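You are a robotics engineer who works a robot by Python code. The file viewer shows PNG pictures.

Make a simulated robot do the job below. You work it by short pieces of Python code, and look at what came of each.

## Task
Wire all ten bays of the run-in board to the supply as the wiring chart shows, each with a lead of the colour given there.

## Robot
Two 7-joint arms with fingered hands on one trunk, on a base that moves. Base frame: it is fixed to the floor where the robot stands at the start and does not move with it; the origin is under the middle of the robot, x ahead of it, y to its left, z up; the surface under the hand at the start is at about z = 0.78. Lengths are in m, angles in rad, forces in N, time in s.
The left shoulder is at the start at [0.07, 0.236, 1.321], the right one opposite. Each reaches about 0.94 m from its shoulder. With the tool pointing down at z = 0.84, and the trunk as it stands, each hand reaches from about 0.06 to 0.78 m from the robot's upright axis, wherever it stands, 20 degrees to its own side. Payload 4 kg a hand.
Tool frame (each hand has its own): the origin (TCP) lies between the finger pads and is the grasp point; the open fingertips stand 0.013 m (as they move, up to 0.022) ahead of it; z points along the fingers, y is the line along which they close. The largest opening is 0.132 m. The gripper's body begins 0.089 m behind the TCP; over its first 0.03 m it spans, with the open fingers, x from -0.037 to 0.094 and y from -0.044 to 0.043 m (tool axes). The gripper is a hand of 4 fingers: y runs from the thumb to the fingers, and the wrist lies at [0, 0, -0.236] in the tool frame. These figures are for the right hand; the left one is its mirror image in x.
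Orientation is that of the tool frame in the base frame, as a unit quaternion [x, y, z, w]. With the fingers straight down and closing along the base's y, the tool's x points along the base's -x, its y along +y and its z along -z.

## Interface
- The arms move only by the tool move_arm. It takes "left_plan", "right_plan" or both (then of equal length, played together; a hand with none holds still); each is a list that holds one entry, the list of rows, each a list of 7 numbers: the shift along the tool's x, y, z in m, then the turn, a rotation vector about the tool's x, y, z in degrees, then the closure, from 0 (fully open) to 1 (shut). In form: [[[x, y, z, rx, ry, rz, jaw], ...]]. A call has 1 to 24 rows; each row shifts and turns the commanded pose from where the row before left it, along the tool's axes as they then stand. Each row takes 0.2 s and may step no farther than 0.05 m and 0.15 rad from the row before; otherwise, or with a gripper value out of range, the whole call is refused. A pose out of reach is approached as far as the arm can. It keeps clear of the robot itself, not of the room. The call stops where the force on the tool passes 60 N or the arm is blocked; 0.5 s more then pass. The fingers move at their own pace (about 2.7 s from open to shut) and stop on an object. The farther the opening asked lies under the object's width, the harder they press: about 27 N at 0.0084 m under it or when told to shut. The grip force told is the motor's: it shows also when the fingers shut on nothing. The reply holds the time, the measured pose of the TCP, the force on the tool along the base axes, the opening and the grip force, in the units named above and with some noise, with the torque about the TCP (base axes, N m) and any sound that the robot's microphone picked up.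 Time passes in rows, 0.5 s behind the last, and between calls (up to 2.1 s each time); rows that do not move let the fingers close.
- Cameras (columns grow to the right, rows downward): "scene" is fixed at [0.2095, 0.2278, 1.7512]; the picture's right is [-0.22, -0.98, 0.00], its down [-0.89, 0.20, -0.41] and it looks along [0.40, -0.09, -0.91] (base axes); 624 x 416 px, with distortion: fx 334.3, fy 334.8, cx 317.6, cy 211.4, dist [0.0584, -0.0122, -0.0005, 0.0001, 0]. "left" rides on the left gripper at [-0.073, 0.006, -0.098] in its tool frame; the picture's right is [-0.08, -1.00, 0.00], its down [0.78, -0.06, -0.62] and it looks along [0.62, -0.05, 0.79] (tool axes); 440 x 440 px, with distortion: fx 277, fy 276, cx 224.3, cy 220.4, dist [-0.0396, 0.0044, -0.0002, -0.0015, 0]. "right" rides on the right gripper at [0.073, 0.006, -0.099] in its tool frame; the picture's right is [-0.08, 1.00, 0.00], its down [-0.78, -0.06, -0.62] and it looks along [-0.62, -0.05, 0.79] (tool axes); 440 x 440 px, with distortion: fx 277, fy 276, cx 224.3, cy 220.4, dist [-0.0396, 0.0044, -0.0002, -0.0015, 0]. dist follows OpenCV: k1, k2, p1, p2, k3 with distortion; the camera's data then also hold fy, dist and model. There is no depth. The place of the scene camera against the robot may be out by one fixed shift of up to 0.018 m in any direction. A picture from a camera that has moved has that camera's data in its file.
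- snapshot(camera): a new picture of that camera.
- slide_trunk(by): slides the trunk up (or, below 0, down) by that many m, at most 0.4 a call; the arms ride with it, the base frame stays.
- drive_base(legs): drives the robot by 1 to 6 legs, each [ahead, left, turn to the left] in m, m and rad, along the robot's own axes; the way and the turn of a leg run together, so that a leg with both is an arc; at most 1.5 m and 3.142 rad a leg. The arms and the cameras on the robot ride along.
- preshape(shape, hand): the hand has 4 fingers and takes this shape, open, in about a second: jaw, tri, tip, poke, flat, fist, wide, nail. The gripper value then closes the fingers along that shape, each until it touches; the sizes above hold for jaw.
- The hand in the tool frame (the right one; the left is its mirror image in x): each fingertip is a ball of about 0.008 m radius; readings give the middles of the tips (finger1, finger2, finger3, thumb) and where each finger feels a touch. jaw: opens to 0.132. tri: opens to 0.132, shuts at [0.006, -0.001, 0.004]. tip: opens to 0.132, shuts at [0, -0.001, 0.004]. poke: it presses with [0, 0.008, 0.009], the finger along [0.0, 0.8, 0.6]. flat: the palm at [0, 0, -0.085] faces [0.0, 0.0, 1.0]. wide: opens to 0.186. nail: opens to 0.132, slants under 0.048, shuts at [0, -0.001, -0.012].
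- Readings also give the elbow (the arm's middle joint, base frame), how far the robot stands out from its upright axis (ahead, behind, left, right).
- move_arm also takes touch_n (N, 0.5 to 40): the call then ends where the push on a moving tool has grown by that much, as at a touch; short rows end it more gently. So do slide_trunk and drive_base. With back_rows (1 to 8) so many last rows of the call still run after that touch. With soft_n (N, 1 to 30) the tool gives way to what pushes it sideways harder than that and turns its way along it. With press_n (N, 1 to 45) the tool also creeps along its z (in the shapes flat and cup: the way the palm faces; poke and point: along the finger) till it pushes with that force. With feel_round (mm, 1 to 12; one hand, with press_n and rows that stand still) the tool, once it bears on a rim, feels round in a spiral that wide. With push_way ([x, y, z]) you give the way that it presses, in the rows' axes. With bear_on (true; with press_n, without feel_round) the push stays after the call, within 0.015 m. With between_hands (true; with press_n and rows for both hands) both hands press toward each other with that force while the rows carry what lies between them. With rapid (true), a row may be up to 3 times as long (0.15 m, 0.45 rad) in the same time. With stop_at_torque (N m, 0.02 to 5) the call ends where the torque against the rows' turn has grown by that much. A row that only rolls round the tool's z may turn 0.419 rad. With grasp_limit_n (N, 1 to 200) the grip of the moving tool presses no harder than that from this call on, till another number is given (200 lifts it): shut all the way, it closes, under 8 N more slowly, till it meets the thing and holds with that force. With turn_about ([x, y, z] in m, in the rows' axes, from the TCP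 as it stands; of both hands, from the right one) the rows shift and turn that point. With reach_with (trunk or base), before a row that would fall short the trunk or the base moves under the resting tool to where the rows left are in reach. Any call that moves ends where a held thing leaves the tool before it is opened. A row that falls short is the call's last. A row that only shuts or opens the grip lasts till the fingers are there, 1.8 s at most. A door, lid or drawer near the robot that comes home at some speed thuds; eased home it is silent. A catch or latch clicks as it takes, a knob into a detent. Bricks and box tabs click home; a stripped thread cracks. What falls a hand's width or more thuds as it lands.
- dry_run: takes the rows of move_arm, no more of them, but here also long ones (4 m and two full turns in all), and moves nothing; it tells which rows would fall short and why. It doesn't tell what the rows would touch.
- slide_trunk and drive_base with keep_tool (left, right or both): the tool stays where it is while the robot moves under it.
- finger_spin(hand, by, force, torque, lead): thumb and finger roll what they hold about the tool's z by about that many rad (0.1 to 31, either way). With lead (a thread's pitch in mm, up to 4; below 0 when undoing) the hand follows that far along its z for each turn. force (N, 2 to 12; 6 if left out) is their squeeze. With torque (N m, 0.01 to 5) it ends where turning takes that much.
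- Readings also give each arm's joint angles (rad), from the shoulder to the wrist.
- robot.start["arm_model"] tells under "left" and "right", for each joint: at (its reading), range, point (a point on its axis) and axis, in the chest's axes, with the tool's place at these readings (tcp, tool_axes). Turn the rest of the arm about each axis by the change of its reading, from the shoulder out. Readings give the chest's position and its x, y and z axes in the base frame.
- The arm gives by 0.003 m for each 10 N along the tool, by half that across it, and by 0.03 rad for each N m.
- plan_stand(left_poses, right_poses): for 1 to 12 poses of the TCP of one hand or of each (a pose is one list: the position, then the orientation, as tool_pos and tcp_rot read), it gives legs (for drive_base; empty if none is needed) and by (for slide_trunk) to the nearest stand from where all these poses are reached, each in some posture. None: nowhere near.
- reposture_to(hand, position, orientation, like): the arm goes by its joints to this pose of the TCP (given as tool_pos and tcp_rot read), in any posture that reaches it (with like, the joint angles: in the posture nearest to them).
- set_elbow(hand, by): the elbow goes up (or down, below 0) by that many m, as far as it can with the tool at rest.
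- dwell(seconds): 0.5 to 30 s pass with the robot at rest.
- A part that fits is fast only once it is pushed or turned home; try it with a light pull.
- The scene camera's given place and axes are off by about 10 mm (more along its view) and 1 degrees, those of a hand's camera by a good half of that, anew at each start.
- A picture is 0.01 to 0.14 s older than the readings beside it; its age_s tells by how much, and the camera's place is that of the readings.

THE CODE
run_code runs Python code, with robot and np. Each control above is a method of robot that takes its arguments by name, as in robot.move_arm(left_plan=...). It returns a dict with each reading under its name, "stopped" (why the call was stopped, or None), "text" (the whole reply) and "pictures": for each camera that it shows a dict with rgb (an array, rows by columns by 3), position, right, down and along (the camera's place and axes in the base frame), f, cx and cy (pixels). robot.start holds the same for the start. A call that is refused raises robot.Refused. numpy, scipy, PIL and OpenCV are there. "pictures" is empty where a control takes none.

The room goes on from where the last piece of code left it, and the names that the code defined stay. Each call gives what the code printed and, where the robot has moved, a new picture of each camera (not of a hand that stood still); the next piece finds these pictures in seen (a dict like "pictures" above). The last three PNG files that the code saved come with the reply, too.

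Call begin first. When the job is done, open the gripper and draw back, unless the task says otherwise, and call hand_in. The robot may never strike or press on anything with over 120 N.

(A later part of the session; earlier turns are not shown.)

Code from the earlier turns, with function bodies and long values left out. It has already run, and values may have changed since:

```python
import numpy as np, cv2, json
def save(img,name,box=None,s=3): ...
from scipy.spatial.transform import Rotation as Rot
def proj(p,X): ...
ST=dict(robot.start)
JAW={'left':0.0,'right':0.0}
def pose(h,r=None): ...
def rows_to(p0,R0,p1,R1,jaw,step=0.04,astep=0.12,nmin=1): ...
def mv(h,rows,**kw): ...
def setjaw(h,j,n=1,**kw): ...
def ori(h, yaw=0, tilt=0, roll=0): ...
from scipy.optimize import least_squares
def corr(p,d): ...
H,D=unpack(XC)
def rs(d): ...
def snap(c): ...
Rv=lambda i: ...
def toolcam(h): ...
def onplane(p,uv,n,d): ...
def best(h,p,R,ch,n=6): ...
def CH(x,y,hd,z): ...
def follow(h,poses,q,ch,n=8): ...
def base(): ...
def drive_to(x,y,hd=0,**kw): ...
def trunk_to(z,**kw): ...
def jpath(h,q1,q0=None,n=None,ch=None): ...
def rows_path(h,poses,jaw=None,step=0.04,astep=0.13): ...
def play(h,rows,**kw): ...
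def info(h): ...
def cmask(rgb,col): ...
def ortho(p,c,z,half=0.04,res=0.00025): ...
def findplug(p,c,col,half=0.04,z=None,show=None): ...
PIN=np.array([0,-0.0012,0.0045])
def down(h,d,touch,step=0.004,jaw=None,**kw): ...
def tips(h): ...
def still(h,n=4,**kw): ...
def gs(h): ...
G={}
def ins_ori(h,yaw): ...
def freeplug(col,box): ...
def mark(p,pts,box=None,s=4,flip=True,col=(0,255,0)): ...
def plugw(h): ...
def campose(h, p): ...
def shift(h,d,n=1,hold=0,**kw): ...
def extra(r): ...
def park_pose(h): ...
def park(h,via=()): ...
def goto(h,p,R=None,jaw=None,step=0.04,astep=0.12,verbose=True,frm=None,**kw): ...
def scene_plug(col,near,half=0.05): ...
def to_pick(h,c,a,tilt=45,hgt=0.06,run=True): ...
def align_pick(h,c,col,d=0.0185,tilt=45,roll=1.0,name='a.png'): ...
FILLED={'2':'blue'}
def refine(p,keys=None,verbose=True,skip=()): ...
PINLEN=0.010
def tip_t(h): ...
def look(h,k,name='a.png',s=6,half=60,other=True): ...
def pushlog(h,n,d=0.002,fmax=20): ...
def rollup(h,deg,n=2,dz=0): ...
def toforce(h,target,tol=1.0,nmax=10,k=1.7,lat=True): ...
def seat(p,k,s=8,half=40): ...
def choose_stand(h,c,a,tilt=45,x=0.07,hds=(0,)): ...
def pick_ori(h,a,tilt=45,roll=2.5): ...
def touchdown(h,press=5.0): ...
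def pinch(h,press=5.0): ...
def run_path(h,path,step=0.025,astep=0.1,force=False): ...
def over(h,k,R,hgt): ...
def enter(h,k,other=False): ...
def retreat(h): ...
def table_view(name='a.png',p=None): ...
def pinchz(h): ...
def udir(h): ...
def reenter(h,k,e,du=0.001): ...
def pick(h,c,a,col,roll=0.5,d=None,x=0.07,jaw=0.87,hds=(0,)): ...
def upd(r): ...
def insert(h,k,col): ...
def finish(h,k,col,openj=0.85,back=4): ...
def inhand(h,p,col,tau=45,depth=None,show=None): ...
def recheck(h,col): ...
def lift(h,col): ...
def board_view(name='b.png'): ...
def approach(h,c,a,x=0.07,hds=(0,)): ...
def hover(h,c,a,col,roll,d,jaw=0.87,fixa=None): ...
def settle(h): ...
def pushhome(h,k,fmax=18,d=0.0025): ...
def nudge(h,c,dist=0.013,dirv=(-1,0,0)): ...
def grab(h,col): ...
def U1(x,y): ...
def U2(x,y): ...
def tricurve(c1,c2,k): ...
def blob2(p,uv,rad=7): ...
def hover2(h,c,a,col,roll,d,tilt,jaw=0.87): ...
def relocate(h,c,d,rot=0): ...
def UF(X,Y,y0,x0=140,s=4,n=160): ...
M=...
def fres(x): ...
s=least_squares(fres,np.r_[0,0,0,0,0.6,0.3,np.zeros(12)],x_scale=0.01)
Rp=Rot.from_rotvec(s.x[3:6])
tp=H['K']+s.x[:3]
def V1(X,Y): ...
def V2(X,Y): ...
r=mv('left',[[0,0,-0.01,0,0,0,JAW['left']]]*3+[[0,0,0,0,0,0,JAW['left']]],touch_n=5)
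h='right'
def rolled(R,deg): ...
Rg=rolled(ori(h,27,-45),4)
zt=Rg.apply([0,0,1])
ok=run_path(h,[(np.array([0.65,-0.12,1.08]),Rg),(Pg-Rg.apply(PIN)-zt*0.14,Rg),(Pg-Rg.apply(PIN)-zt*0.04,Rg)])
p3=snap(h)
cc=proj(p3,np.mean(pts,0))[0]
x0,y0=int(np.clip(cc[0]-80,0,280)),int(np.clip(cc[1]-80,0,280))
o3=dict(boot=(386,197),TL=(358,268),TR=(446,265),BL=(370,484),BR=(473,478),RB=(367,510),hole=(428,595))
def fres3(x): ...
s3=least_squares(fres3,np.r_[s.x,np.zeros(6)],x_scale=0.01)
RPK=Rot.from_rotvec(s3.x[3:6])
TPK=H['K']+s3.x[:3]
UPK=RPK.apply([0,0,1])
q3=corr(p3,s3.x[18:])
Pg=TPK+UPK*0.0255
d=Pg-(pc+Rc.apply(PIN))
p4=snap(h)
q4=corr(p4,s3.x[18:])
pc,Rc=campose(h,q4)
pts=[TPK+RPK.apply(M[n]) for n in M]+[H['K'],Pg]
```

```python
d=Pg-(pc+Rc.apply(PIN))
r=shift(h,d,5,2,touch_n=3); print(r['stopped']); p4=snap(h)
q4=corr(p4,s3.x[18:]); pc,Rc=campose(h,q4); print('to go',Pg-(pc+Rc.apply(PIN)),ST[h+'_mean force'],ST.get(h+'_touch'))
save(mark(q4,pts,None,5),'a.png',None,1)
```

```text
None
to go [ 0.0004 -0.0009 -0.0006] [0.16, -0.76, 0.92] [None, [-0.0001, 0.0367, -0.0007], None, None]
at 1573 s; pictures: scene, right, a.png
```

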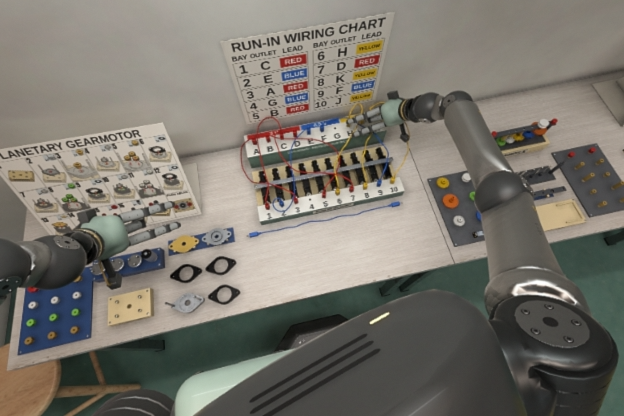

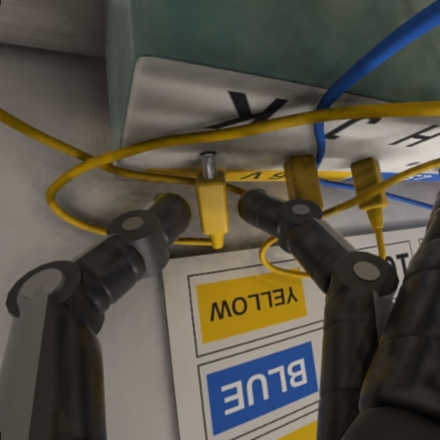

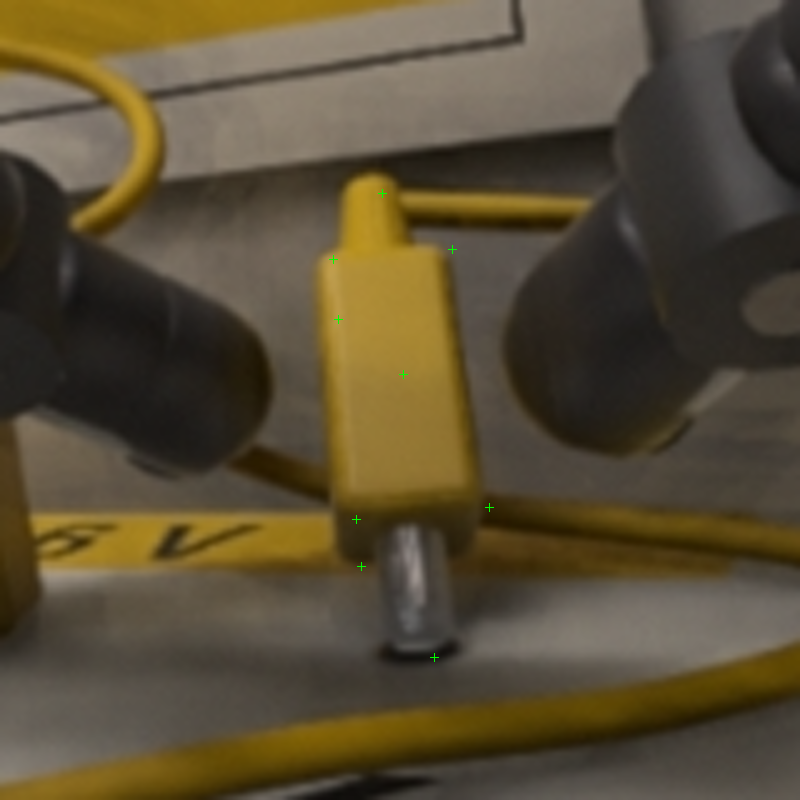

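```python
r=setjaw(h,1.0,3,grasp_limit_n=3.5); upd(robot.dwell(seconds=0.5)); gs(h); print(ST[h+'_mean force'])
p5=snap(h); save(p5['rgb'][125:285,135:295][::-1,::-1].copy(),'a.png',None,5)
```

```text
1575.2 [ 0.0234  0.0949 -0.0058 -0.0002  0.0122  0.0058 -0.0237  0.0892 -0.0021 -0.0001 -0.0136  0.0043] 3.1 0.0064 [None, [-0.0002, 0.0055, 0.005], None, [0.0003, -0.0057, 0.0041]]
[0.05, 0.17, -0.07]
at 1575 s; pictures: scene, right, a.png
```

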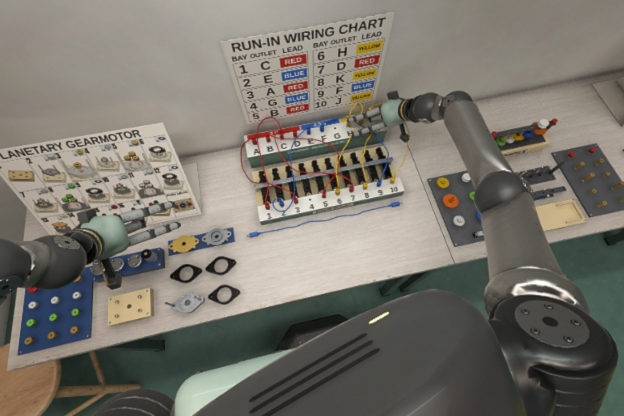

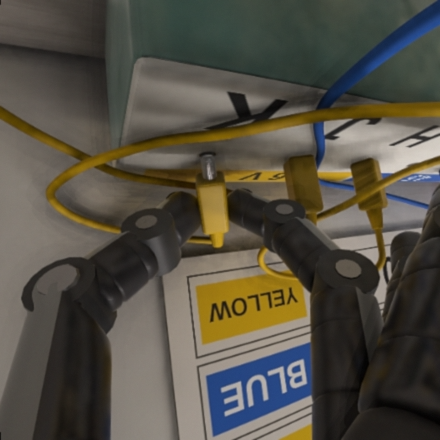

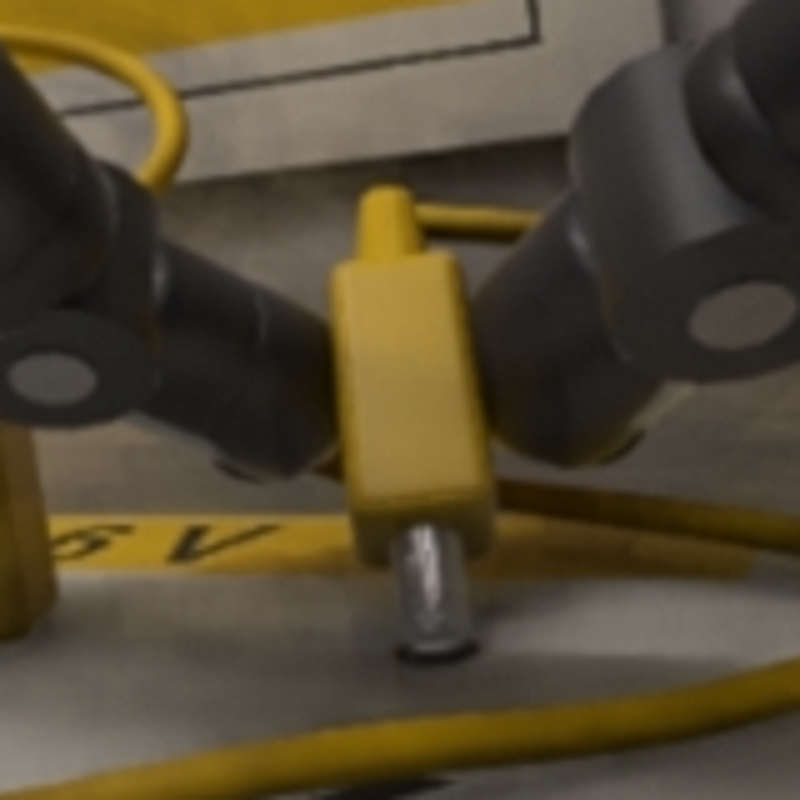

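```python
q5=corr(p5,s3.x[18:]); pc,Rc=campose(h,q5); P0=pc+Rc.apply(PIN); C0=TPK+0.002*UPK; v0=P0-C0; L0=np.linalg.norm(v0); print(P0,C0,v0,L0)
C1=H['K']+[0,0,-0.0012]
def arcp(t):
    u=v0/L0*(1-t)+np.array([0,0,1.])*t; u/=np.linalg.norm(u); return C0+(C1-C0)*t+u*(L0-0.0005*min(1,t*4))
ims=[]; ts=[0,0.15,0.3,0.45]
for t0,t1 in zip(ts[:-1],ts[1:]):
    r=shift(h,arcp(t1)-arcp(t0),3,2); p5=snap(h); ims.append(p5['rgb'][135:275,165:265][::-1,::-1]); print(r['stopped'],r[h+'_mean force'],r[h+'_finger_force'],r.get(h+'_touch'))
    if r['stopped']: break
save(np.hstack(ims).copy(),'a.png',None,4)
```

```text
[ 0.869  -0.0902  0.8717] [ 0.8559 -0.0968  0.8527] [0.013  0.0066 0.0189] 0.02388101403397824
None [1.31, 0.82, 0.56] 3.4 [None, [0.0004, 0.0064, 0.0059], None, [-0.0002, -0.0059, 0.0037]]
None [1.54, 0.32, 1.6] 3.5 [None, [0.0006, 0.0067, 0.0047], None, [0.0, -0.005, 0.0034]]
None [1.56, 1.12, 1.78] 3.6 [None, [0.0005, 0.0056, 0.0059], None, [-0.0008, -0.0061, 0.0034]]
at 1579 s; pictures: scene, right, a.png
```

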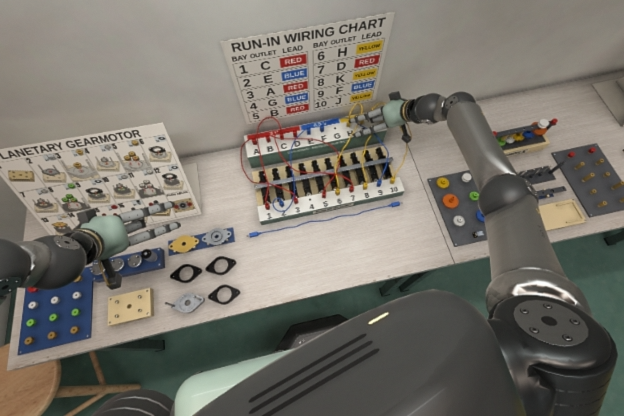

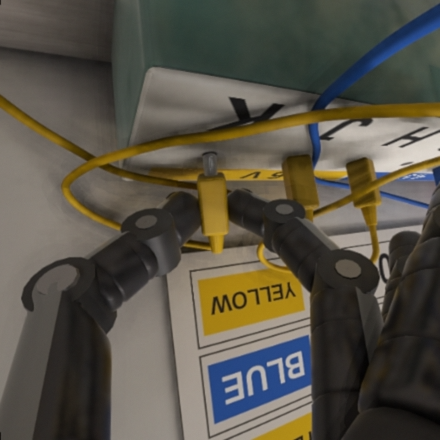

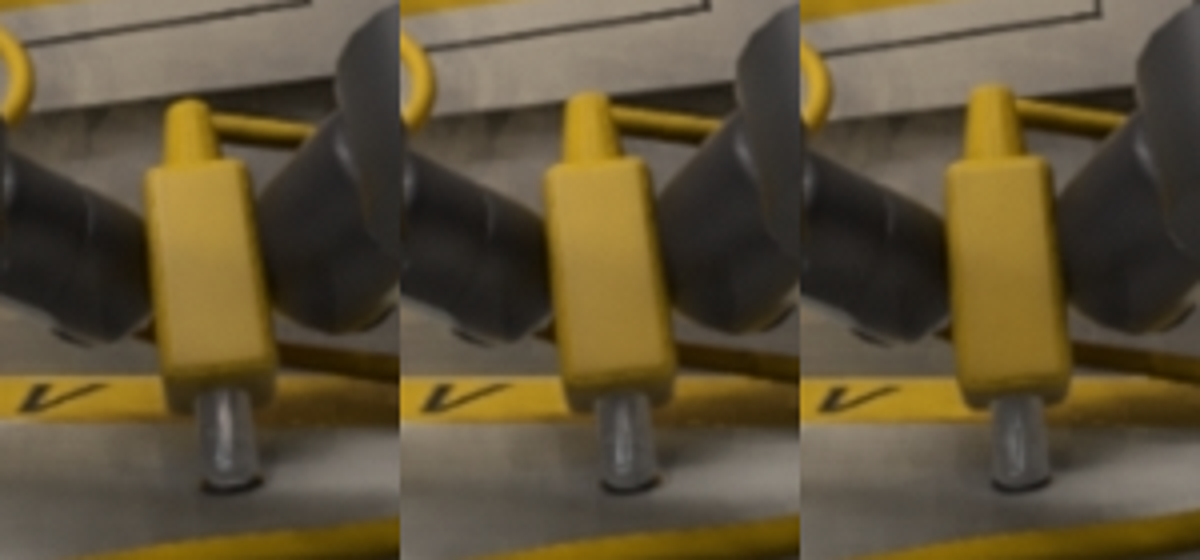

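```python
ims=[]; ts=[0.45,0.6,0.75,0.9,1.0]
for t0,t1 in zip(ts[:-1],ts[1:]):
    dz=-0.0002 if ST[h+'_mean force'][2]<2 else 0
    r=shift(h,arcp(t1)-arcp(t0)+[0,0,dz],3,2); p5=snap(h); ims.append(p5['rgb'][135:275,165:265][::-1,::-1]); print(r['stopped'],r[h+'_mean force'],r[h+'_finger_force'],r.get(h+'_touch'))
    if r['stopped']: break
save(np.hstack(ims).copy(),'a.png',None,4)
q5=corr(p5,s3.x[18:]); pc,Rc=campose(h,q5); print(pc+Rc.apply(PIN)-H['K'])
```

```text
None [1.58, 0.59, 2.65] 3.2 [None, [0.0003, 0.0062, 0.005], None, [-0.0007, -0.0056, 0.0037]]
None [1.13, 0.4, 1.82] 3.4 [None, [0.0, 0.0057, 0.006], None, [0.0, -0.006, 0.004]]
None [0.64, 0.56, 1.71] 3.1 [None, [-0.0009, 0.0057, 0.0065], None, [0.0002, -0.0061, 0.0038]]
None [0.56, 1.02, 2.15] 3.5 [None, [-0.0001, 0.007, 0.0057], None, [-0.0004, -0.0057, 0.0041]]
[ 0.0002 -0.0009  0.0211]
at 1583 s; pictures: scene, right, a.png
```

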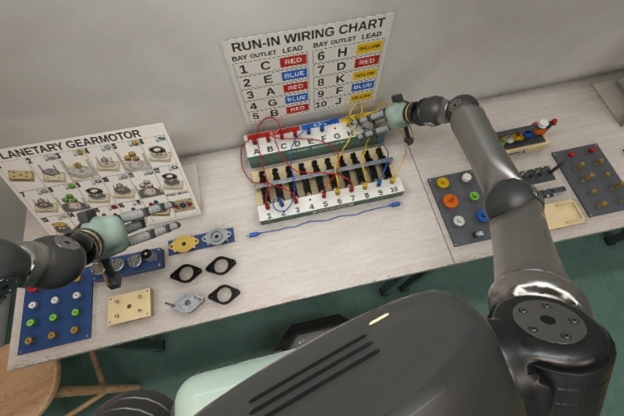

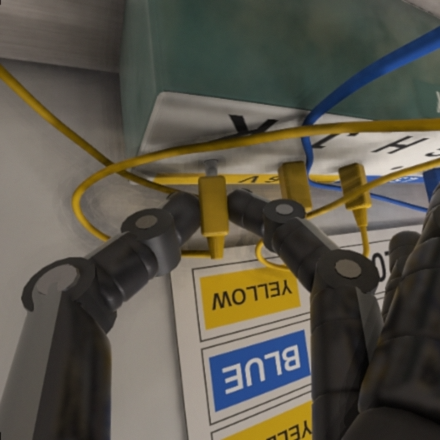

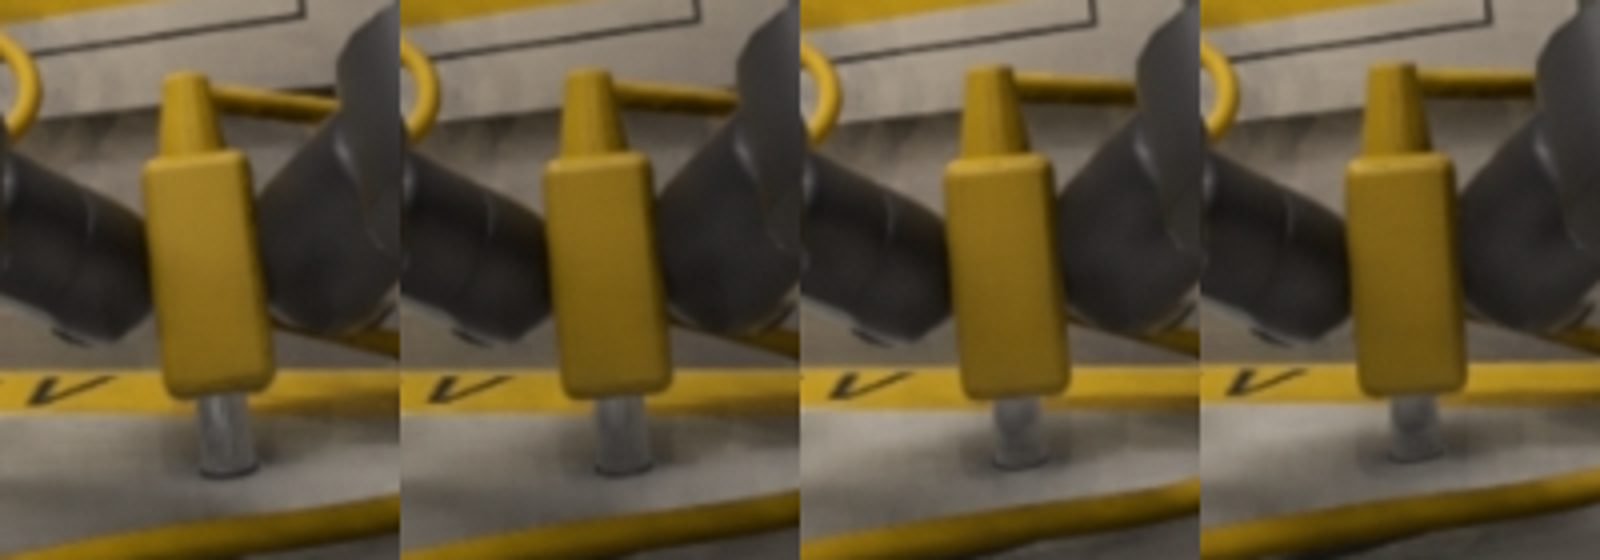

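```python
r=shift(h,[0.0008,0.0008,0],1,3); print(r[h+'_mean force'])
p5=snap(h); q5=corr(p5,s3.x[18:]); pc,Rc=campose(h,q5); print(pc+Rc.apply(PIN)-H['K'])
Rz=Rot.from_euler('z',27,degrees=True)
pts=[H['K']+[0,0,-0.003]+Rz.apply(M[n]) for n in ('boot','BL','BR','TL','TR')]+[H['K']]
save(mark(q5,pts,(160,140,270,275),7),'a.png',None,1)
```

```text
[1.1, 0.5, 2.68]
[0.0004 0.0002 0.02  ]
at 1584 s; pictures: scene, a.png
```

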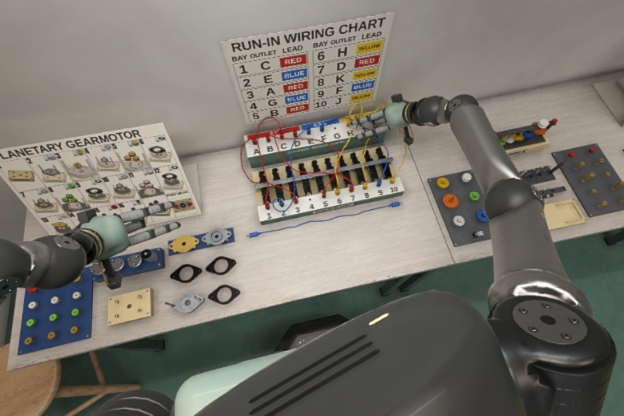

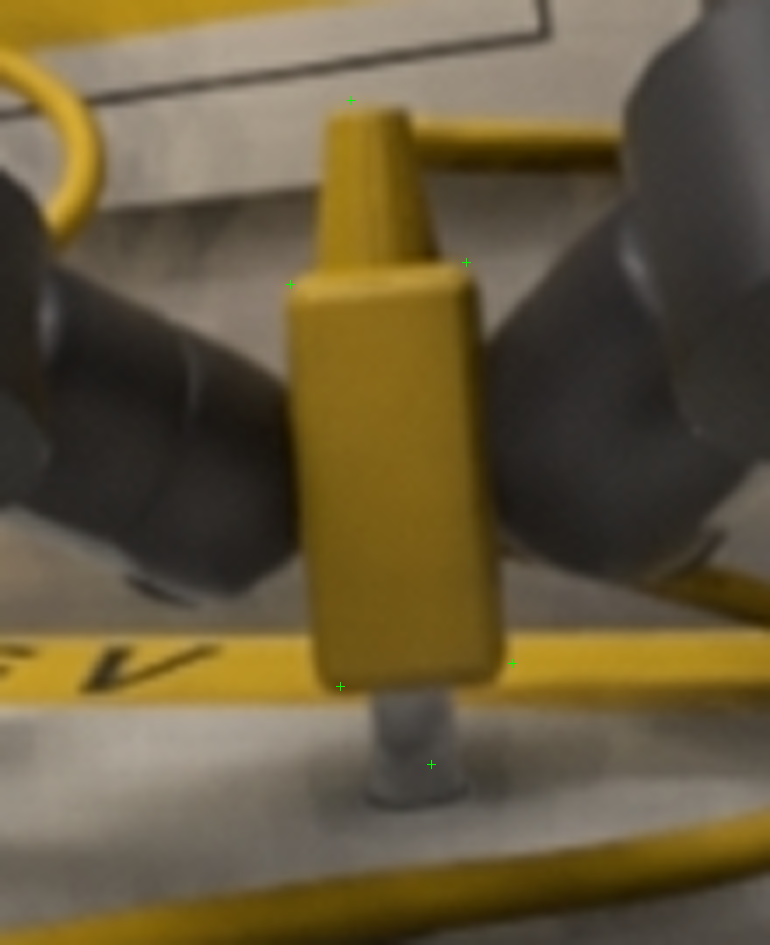

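```python
p0,R0=pose(h); piv=p0+R0.apply(PIN)-[0,0,0.022]; R1=rolled(R0,-2.6); dR=R1*R0.inv(); p1_=piv+dR.apply(p0-piv)
r=mv(h,rows_to(p0,R0,p1_,R1,JAW[h],nmin=3)+[[0,0,0,0,0,0,JAW[h]]]*3); print(r[h+'_mean force'])
for lim in (12,200): setjaw(h,1.0,4,grasp_limit_n=lim)
gs(h); print(ST[h+'_mean force'],tips(h))
p5=snap(h); q5=corr(p5,s3.x[18:]); pc,Rc=campose(h,q5); print(pc+Rc.apply(PIN)-H['K'])
save(mark(q5,pts,(160,140,270,275),7),'a.png',None,1)
pc,Rc=campose(h,p5); G[h]=dict(G[h]); G[h]['a']=Rc.inv().apply([0,0,-1.]); G[h]['c']=Rc.inv().apply(H['K']+[0,0,-0.003+0.013+PINLEN]-pc)
```

```text
[0.48, -0.03, 3.05]
1587.4 [ 0.0222  0.0819  0.0019  0.      0.0111  0.0047 -0.023   0.0783  0.0038  0.0002 -0.0127  0.0032] 27.4 0.0058 [None, [0.0, 0.0066, 0.0043], None, [-0.0001, -0.006, 0.0043]]
[0.99, -0.04, 2.15] [[ 0.8011 -0.0288  0.8617]
 [ 0.8493 -0.0841  0.8734]
 [ 0.8329 -0.0176  0.8921]
 [ 0.859  -0.1059  0.8736]]
[-0.0011  0.001   0.0208]
at 1587 s; pictures: scene, right, a.png
```

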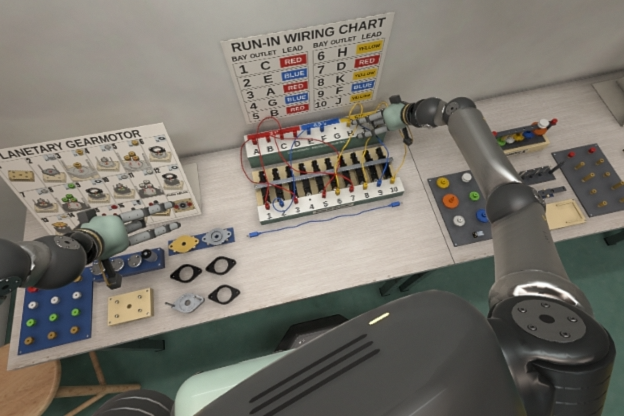

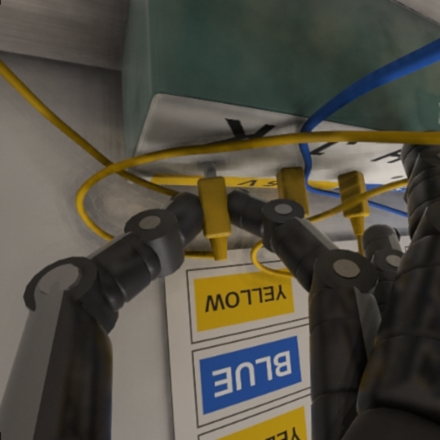

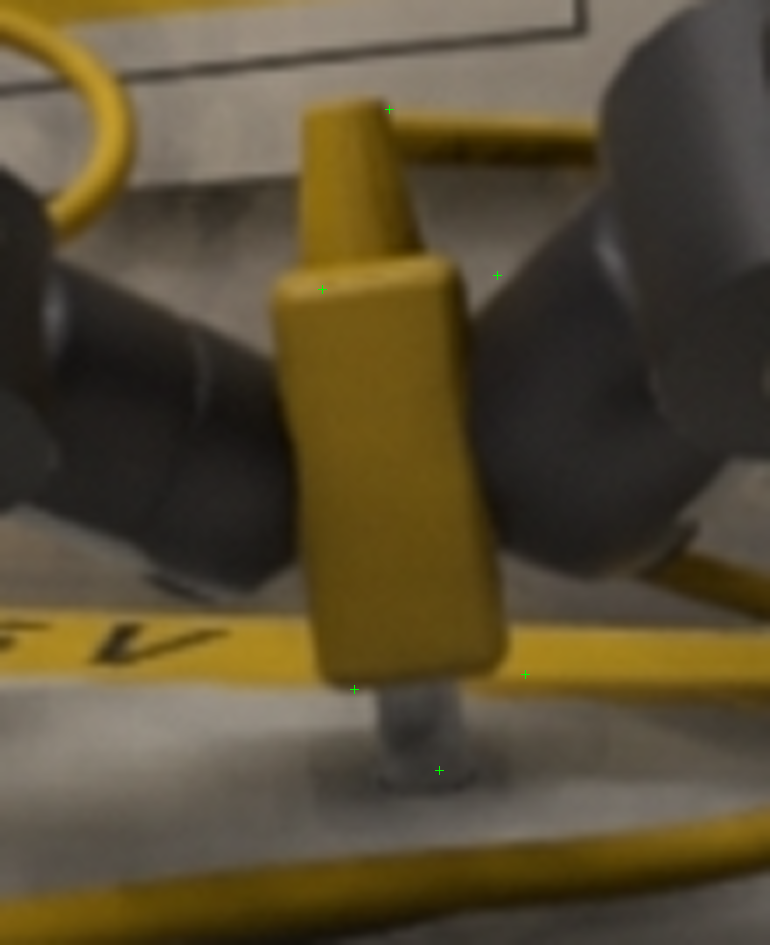

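```python
yv=pose(h)[1].apply([0,1,0]); yv[2]=0
r=shift(h,-yv*0.001,1,3); print(r[h+'_mean force'])
FILLED['K']='yellow'; k='K'; col='yellow'
e=pushhome(h,k); gs(h)
```

```text
[-0.71, 0.93, 1.01]
0.2:3/1 0.7:6/2s0.12 1.2:9/2s0.15 roll 1.6:10/1 2.1:15/1s0.09 2.4:17/2s0.16 roll 4.7:20/3 4.5:23/2s0.06 4.6:26/2s0.13 roll
no holes seen
tip-hole [ 0.0048  0.0005 -0.0091] axis [-0.0163  0.0753 -0.997 ]
1599.7 [ 0.0233  0.0777  0.0038 -0.0003  0.0121  0.0045 -0.023   0.0783  0.0038  0.0002 -0.0103  0.0017] 26.9 0.0066 [None, [0.0001, 0.0071, 0.0047], None, [0.0002, -0.0033, 0.0031]]
at 1600 s; pictures: scene, right, b.png
```

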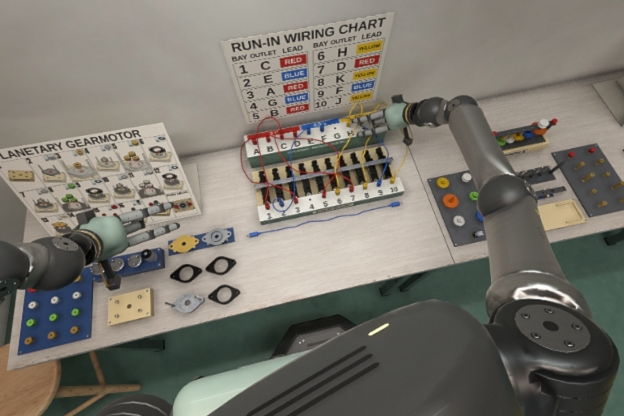

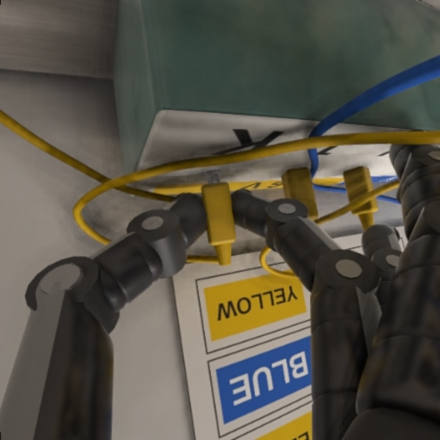

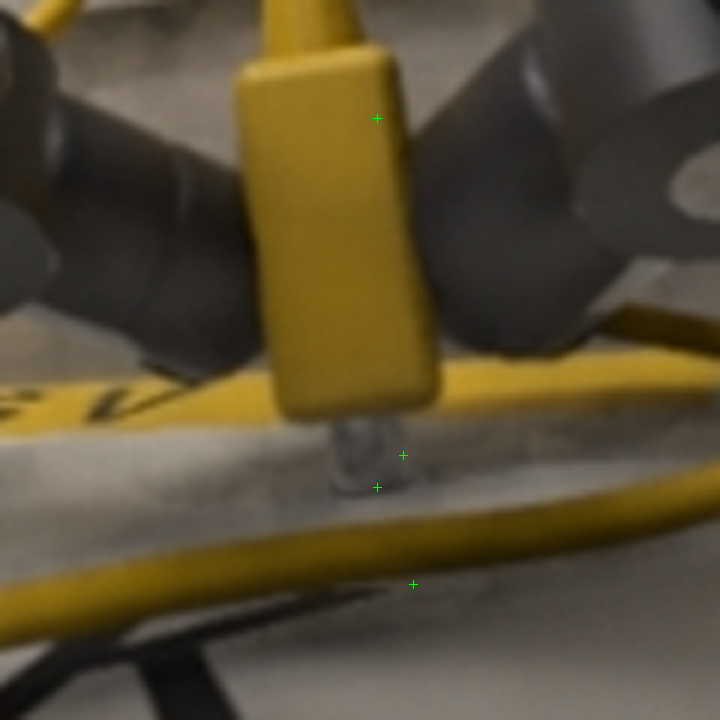

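```python
FILLED.pop('K')
toforce(h,2.0,1.0); gs(h)
p5=snap(h); q5=corr(p5,s3.x[18:]); pc,Rc=campose(h,q5); print(pc+Rc.apply(PIN)-H['K'],tips(h))
save(mark(q5,pts,(160,140,270,275),7),'a.png',None,1)
p=snap('scene'); save(p['rgb'][90:150,340:420],'b.png',None,12)
```

```text
toforce 2.0 [(0.8719, np.float64(18.3)), (0.8716, np.float64(10.6)), (0.872, np.float64(5.6)), (0.8721, np.float64(4.4)), (0.8729, np.float64(2.3))] [1.36 0.29 2.33]
1604.9 [ 0.0233  0.0777  0.0038 -0.0003  0.0121  0.0045 -0.023   0.0783  0.0038 -0.0002 -0.0108  0.003 ] 26.6 0.0058 [None, [0.0006, 0.0067, 0.0053], None, [-0.0001, -0.0049, 0.0033]]
[ 0.0005 -0.0002  0.0169] [[ 0.805  -0.0352  0.8619]
 [ 0.8507 -0.0871  0.8712]
 [ 0.8354 -0.0229  0.8947]
 [ 0.8601 -0.1079  0.8698]]
at 1605 s; pictures: scene, a.png, b.png
```

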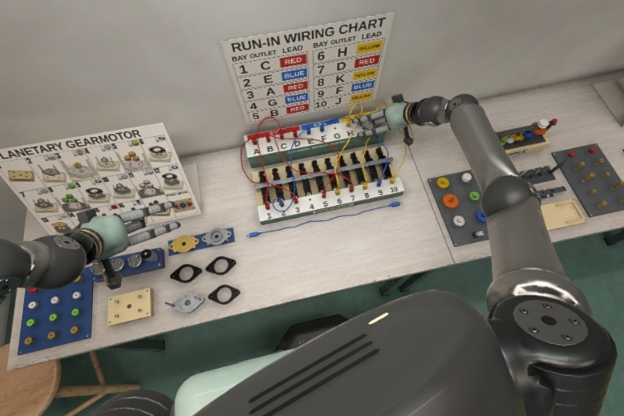

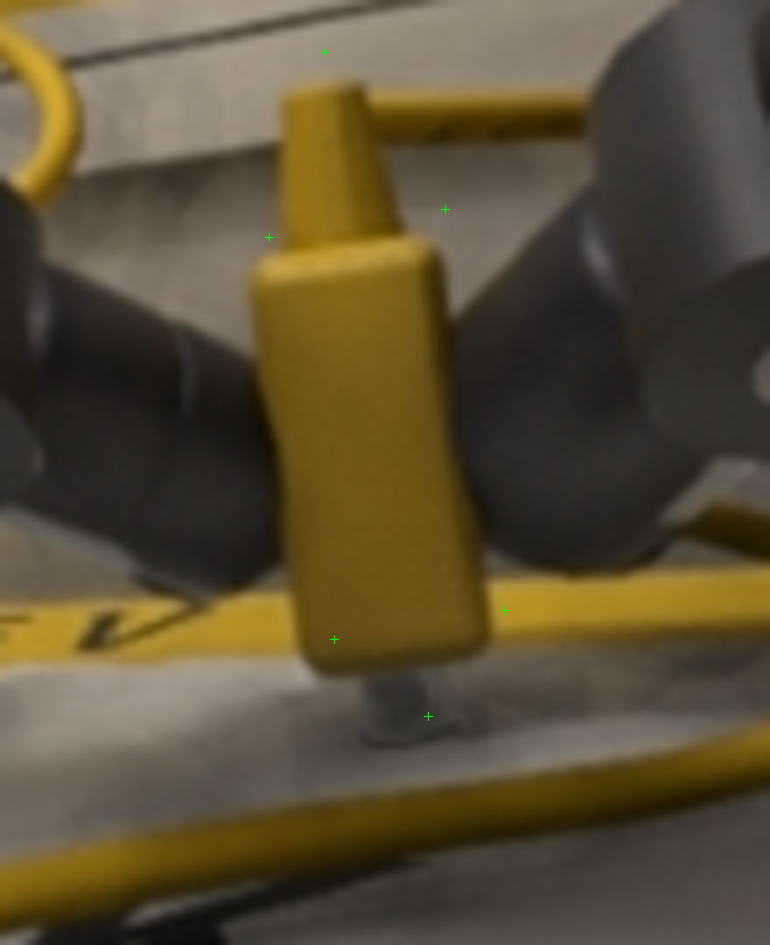

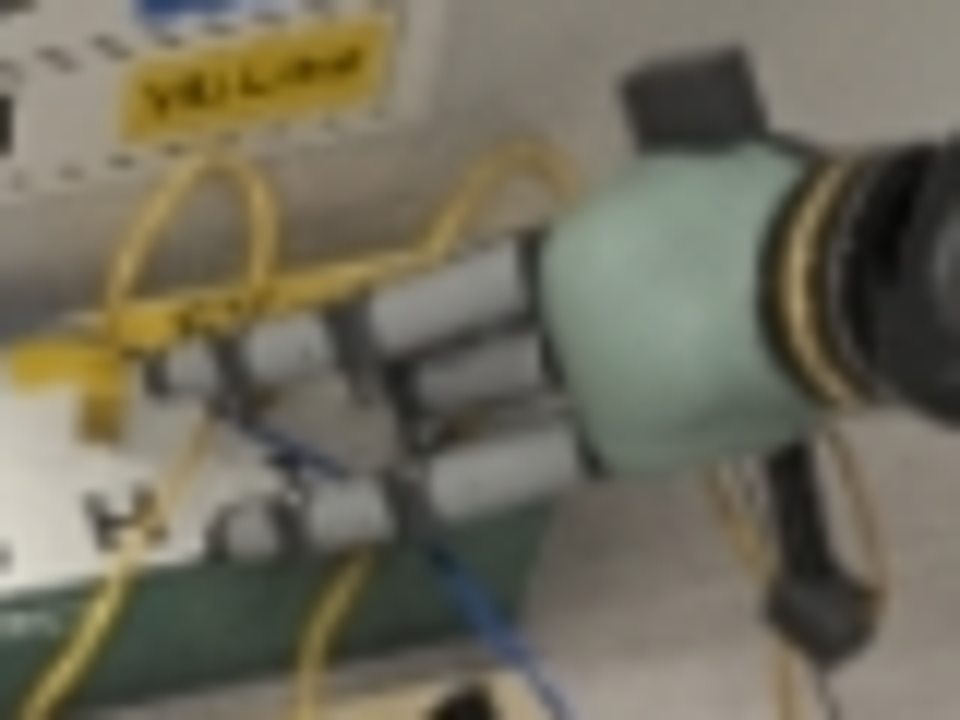

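```python
setjaw(h,1.0,4,grasp_limit_n=5); gs(h)
R=pose(h)[1]; yv=R.apply([0,1,0]); yv[2]=0; yv/=np.linalg.norm(yv); fv=np.array([yv[1],-yv[0],0])
def scan(dv,seq):
    cur=0
    for x in seq:
        r=shift(h,dv*(x-cur)*0.001,1,4); cur=x; F=np.array(r[h+'_mean force'])
        print(x,'f %.1f y %.1f z %.1f'%(F@fv,F@yv,F[2]),r[h+'_finger_force'],r['stopped'])
        if r['stopped'] or abs(F@dv)>4.5: break
    return cur
cur=scan(fv,[0,1,2,3,4]); p6=snap(h); shift(h,-fv*cur*0.001,2,2)
cur=scan(-fv,[0,1,2,3,4]); p7=snap(h); shift(h,fv*cur*0.001,2,2)
save(np.hstack([p['rgb'][140:275,160:270][::-1,::-1] for p in (p6,p7)]).copy(),'a.png',None,5)
```

```text
1606.2 [ 0.0231  0.0769  0.0043 -0.0004  0.012   0.0058 -0.023   0.0783  0.0038 -0.0002 -0.0121  0.0024] 5.4 0.0055 [None, [0.0003, 0.0073, 0.0053], None, [-0.0002, -0.0051, 0.0043]]
0 f -0.4 y -0.1 z 4.4 5.3 None
1 f -0.7 y 0.2 z 4.7 4.9 None
2 f -2.1 y -0.1 z 4.7 5.2 None
3 f -3.5 y 0.5 z 5.2 4.6 None
4 f -4.5 y 1.2 z 5.8 4.7 None
0 f -0.4 y -0.6 z 4.8 5.0 None
1 f 0.7 y -0.3 z 4.6 5.4 None
2 f 1.5 y -1.1 z 4.5 5.6 None
3 f 1.5 y -0.4 z 4.3 5.1 None
4 f 1.7 y 0.1 z 4.3 4.3 None
at 1619 s; pictures: scene, a.png
```

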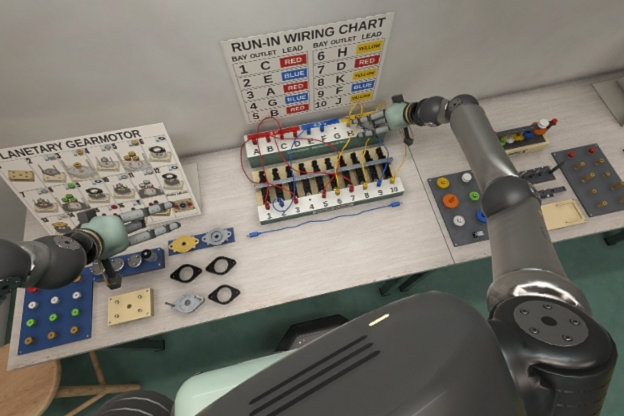

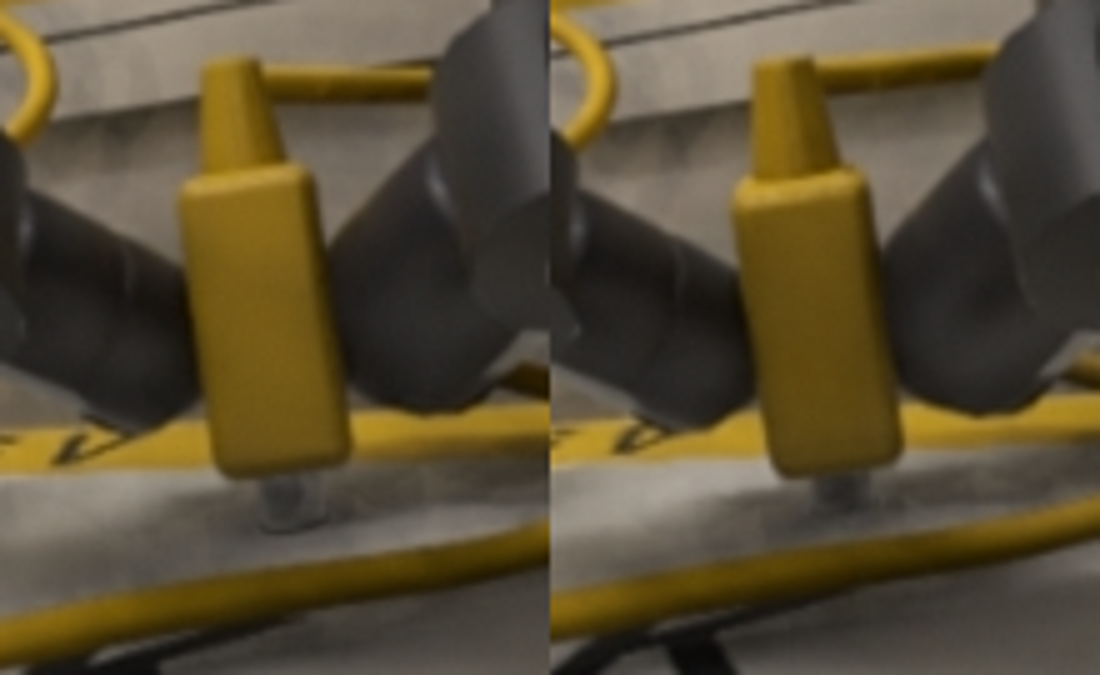

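```python
cur=scan(-fv,[0,2,4,5,6,7,8,9]); p7=snap(h); print(cur); gs(h)
save(p7['rgb'][140:275,160:270][::-1,::-1].copy(),'a.png',None,5)
```

```text
0 f -1.0 y -0.6 z 3.6 4.8 None
2 f 1.0 y -0.2 z 3.4 5.1 None
4 f 1.5 y 0.2 z 3.3 4.5 None
5 f 2.1 y 0.0 z 3.5 5.1 None
6 f 2.3 y 0.1 z 4.5 5.3 None
7 f 3.3 y 0.9 z 3.0 4.9 None
8 f 4.2 y 0.2 z 3.2 5.1 None
9 f 4.6 y -0.1 z 2.1 4.7 None
9
1627.8 [ 0.0227  0.081   0.0017 -0.0004  0.012   0.0058 -0.0227  0.0804  0.0014  0.     -0.0132  0.0042] 4.7 0.0048 [None, [-0.0004, 0.0072, 0.0054], None, [0.0001, -0.0051, 0.0047]]
at 1628 s; pictures: scene, right, a.png
```

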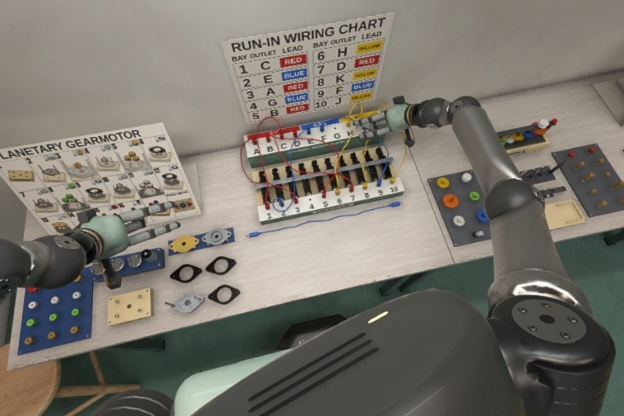

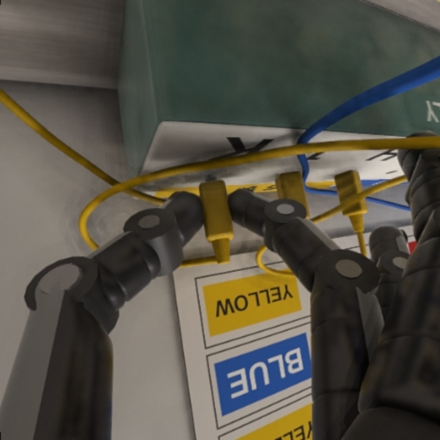

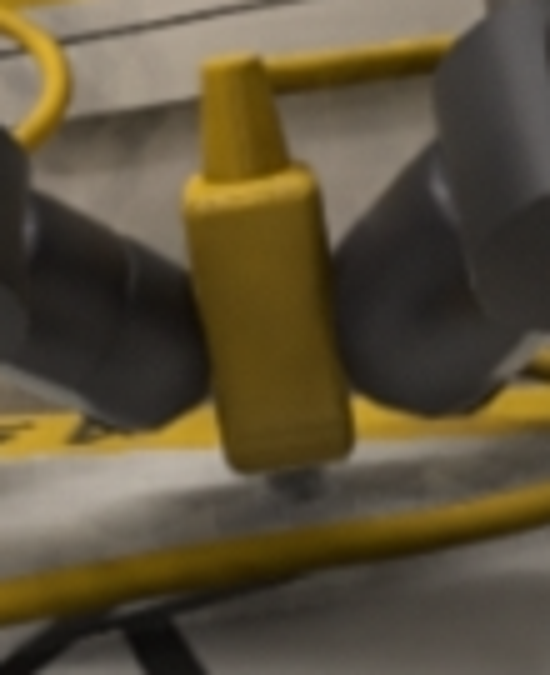

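```python
r=shift(h,fv*0.0065,4,3); print(r[h+'_mean force'])
p0,R0=pose(h); piv=p0+R0.apply(PIN); dR=Rot.from_euler('z',8,degrees=True); R1=dR*R0
r=mv(h,rows_to(p0,R0,piv+dR.apply(p0-piv),R1,JAW[h],nmin=5)+[[0,0,0,0,0,0,JAW[h]]]*4); print(r[h+'_mean force'],r['stopped'])
R=pose(h)[1]; yv=R.apply([0,1,0]); yv[2]=0; yv/=np.linalg.norm(yv); fv=np.array([yv[1],-yv[0],0])
cur=scan(yv,[0,1,2,3]); shift(h,-yv*cur*0.001,2,2)
cur=scan(-yv,[0,1,2,3]); shift(h,yv*cur*0.001,2,2)
gs(h); p5=snap(h); q5=corr(p5,s3.x[18:]); pc,Rc=campose(h,q5); print(pc+Rc.apply(PIN)-H['K'],tips(h))
Rz=Rot.from_euler('z',35,degrees=True)
pts=[H['K']+[0,0,-0.005]+Rz.apply(M[n]) for n in ('boot','BL','BR','TL','TR')]+[H['K']]
save(mark(q5,pts,(160,140,270,275),7),'a.png',None,1)
```

```text
[-0.24, -0.42, 3.66]
[-0.82, 0.34, 4.35] None
0 f -0.7 y 0.9 z 4.3 5.1 None
1 f -0.5 y 0.3 z 4.4 4.7 None
2 f -0.2 y -0.8 z 4.2 4.7 None
3 f -0.4 y -2.0 z 3.8 5.2 None
0 f -0.3 y 1.5 z 4.3 4.8 None
1 f -1.0 y 1.4 z 4.8 4.2 None
2 f -0.7 y 2.3 z 3.7 5.2 None
3 f -1.1 y 3.1 z 4.4 4.9 None
1642.0 [ 0.0227  0.081   0.0017  0.      0.0128  0.0063 -0.0227  0.0804  0.0014 -0.0001 -0.0119  0.0027] 4.1 0.0049 [None, [-0.0005, 0.0071, 0.005], None, [-0.0001, -0.0047, 0.0039]]
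[ 0.0001 -0.0025  0.0159] [[ 0.7926 -0.0423  0.8636]
 [ 0.8481 -0.0879  0.8688]
 [ 0.8211 -0.0275  0.8957]
 [ 0.8603 -0.1097  0.8687]]
at 1642 s; pictures: scene, right, a.png
```

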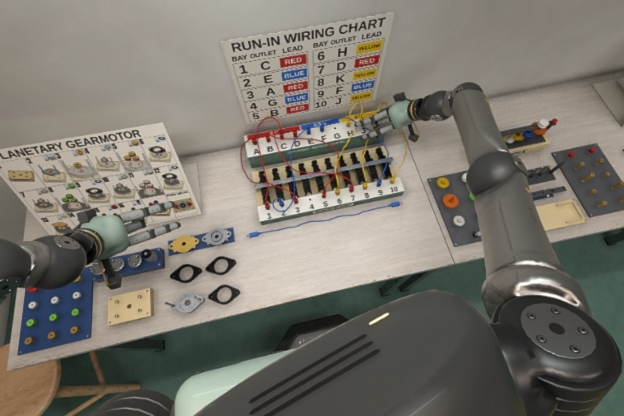

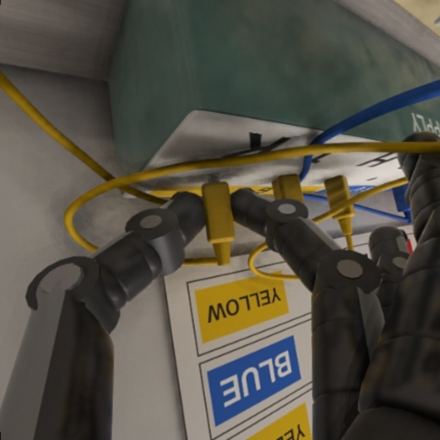

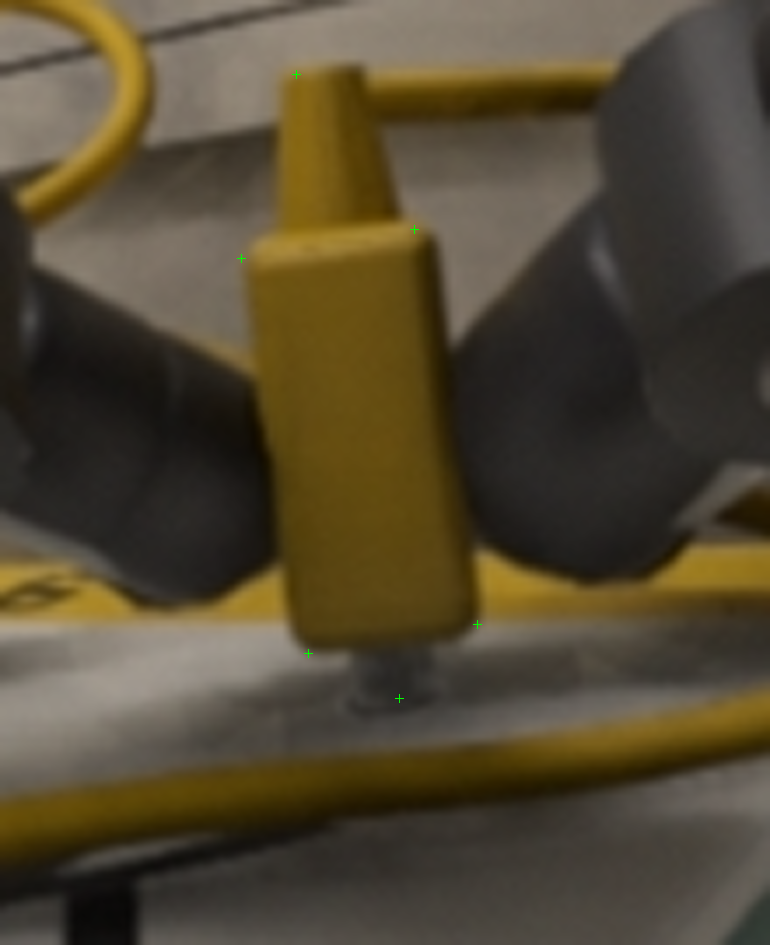

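```python
for lim in (12,200): setjaw(h,1.0,4,grasp_limit_n=lim)
F=still(h,4); print(F,F@fv,F@yv)
z0=pose(h)[0][2]; log=[]
for i in range(12):
    dl=np.clip(F[:2]*0.00015,-0.0005,0.0005)
    r=shift(h,[dl[0],dl[1],-0.0025],1,3); F=np.array(r[h+'_mean force']); dz=(z0-r[h+'_tool_pos'][2])*1000; tc=r.get(h+'_touch') or [None]*4
    print('%.1f'%dz,'f %.1f y %.1f z %.1f'%(F@fv,F@yv,F[2]),r[h+'_ft_torque'],[t is not None for t in tc],r['stopped'],extra(r))
    if r['stopped'] or F[2]>20: break
p5=snap(h); q5=corr(p5,s3.x[18:]); save(mark(q5,pts,(160,140,270,275),7),'a.png',None,1)
```

```text
[0.62 0.35 2.53] 0.7089402376663072 -0.06560289183900211
1.9 f 0.1 y 0.3 z 6.8 [0.01, -0.03, -0.01] [False, True, False, True] None []
1.1 f -0.4 y 0.5 z 10.5 [0.02, 0.01, 0.01] [False, True, False, True] None []
4.2 f -0.5 y 1.5 z 9.9 [0.02, 0.02, 0.03] [False, True, False, True] None []
4.6 f -2.1 y 1.2 z 13.0 [0.01, -0.02, 0.01] [False, True, False, True] None []
6.3 f -2.2 y 0.6 z 17.7 [0.0, -0.06, -0.01] [False, True, False, True] None []
6.6 f -2.4 y -0.4 z 22.6 [-0.07, -0.11, -0.03] [False, True, False, True] None []
at 1650 s; pictures: scene, right, a.png
```

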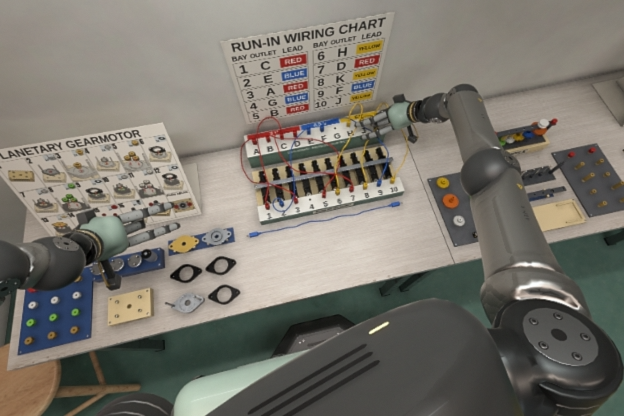

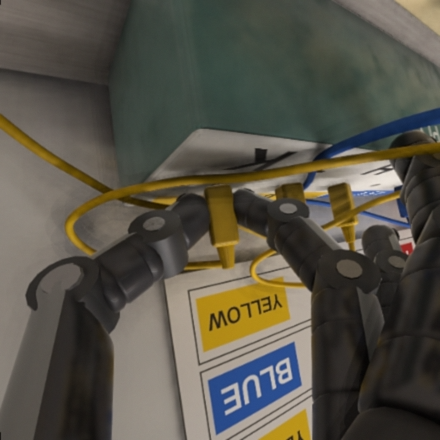

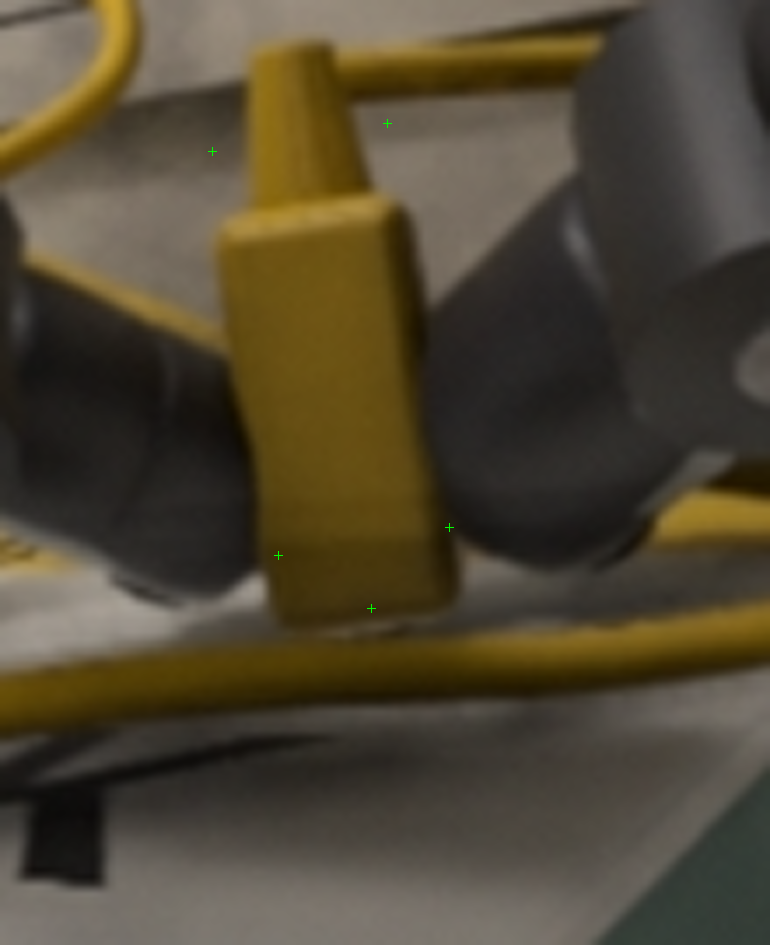

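```python
print(finish(h,'K','yellow'))
p=snap(h); save(p['rgb'][110:260,120:420][::-1,::-1].copy(),'a.png',None,4)
```

```text
toforce 0.5 [(0.8649, np.float64(14.0)), (0.8659, np.float64(4.9)), (0.866, np.float64(1.9))] [ 1.93 -0.55  1.9 ]
toforce -3 [(0.8668, np.float64(0.5)), (0.8669, np.float64(-1.0)), (0.8671, np.float64(-3.1))] [ 4.24 -0.76 -3.07]
reseat [-0.13, -0.08, 11.11]
toforce 2.5 [(0.8661, np.float64(7.5)), (0.8663, np.float64(3.2))] [0.28 0.66 3.17]
open 0.0195 [-1.14, 1.19, 5.02] HELD
None [-0.6, 0.7, -0.3]
no holes seen
True
at 1666 s; pictures: scene, right, c.png, a.png
```

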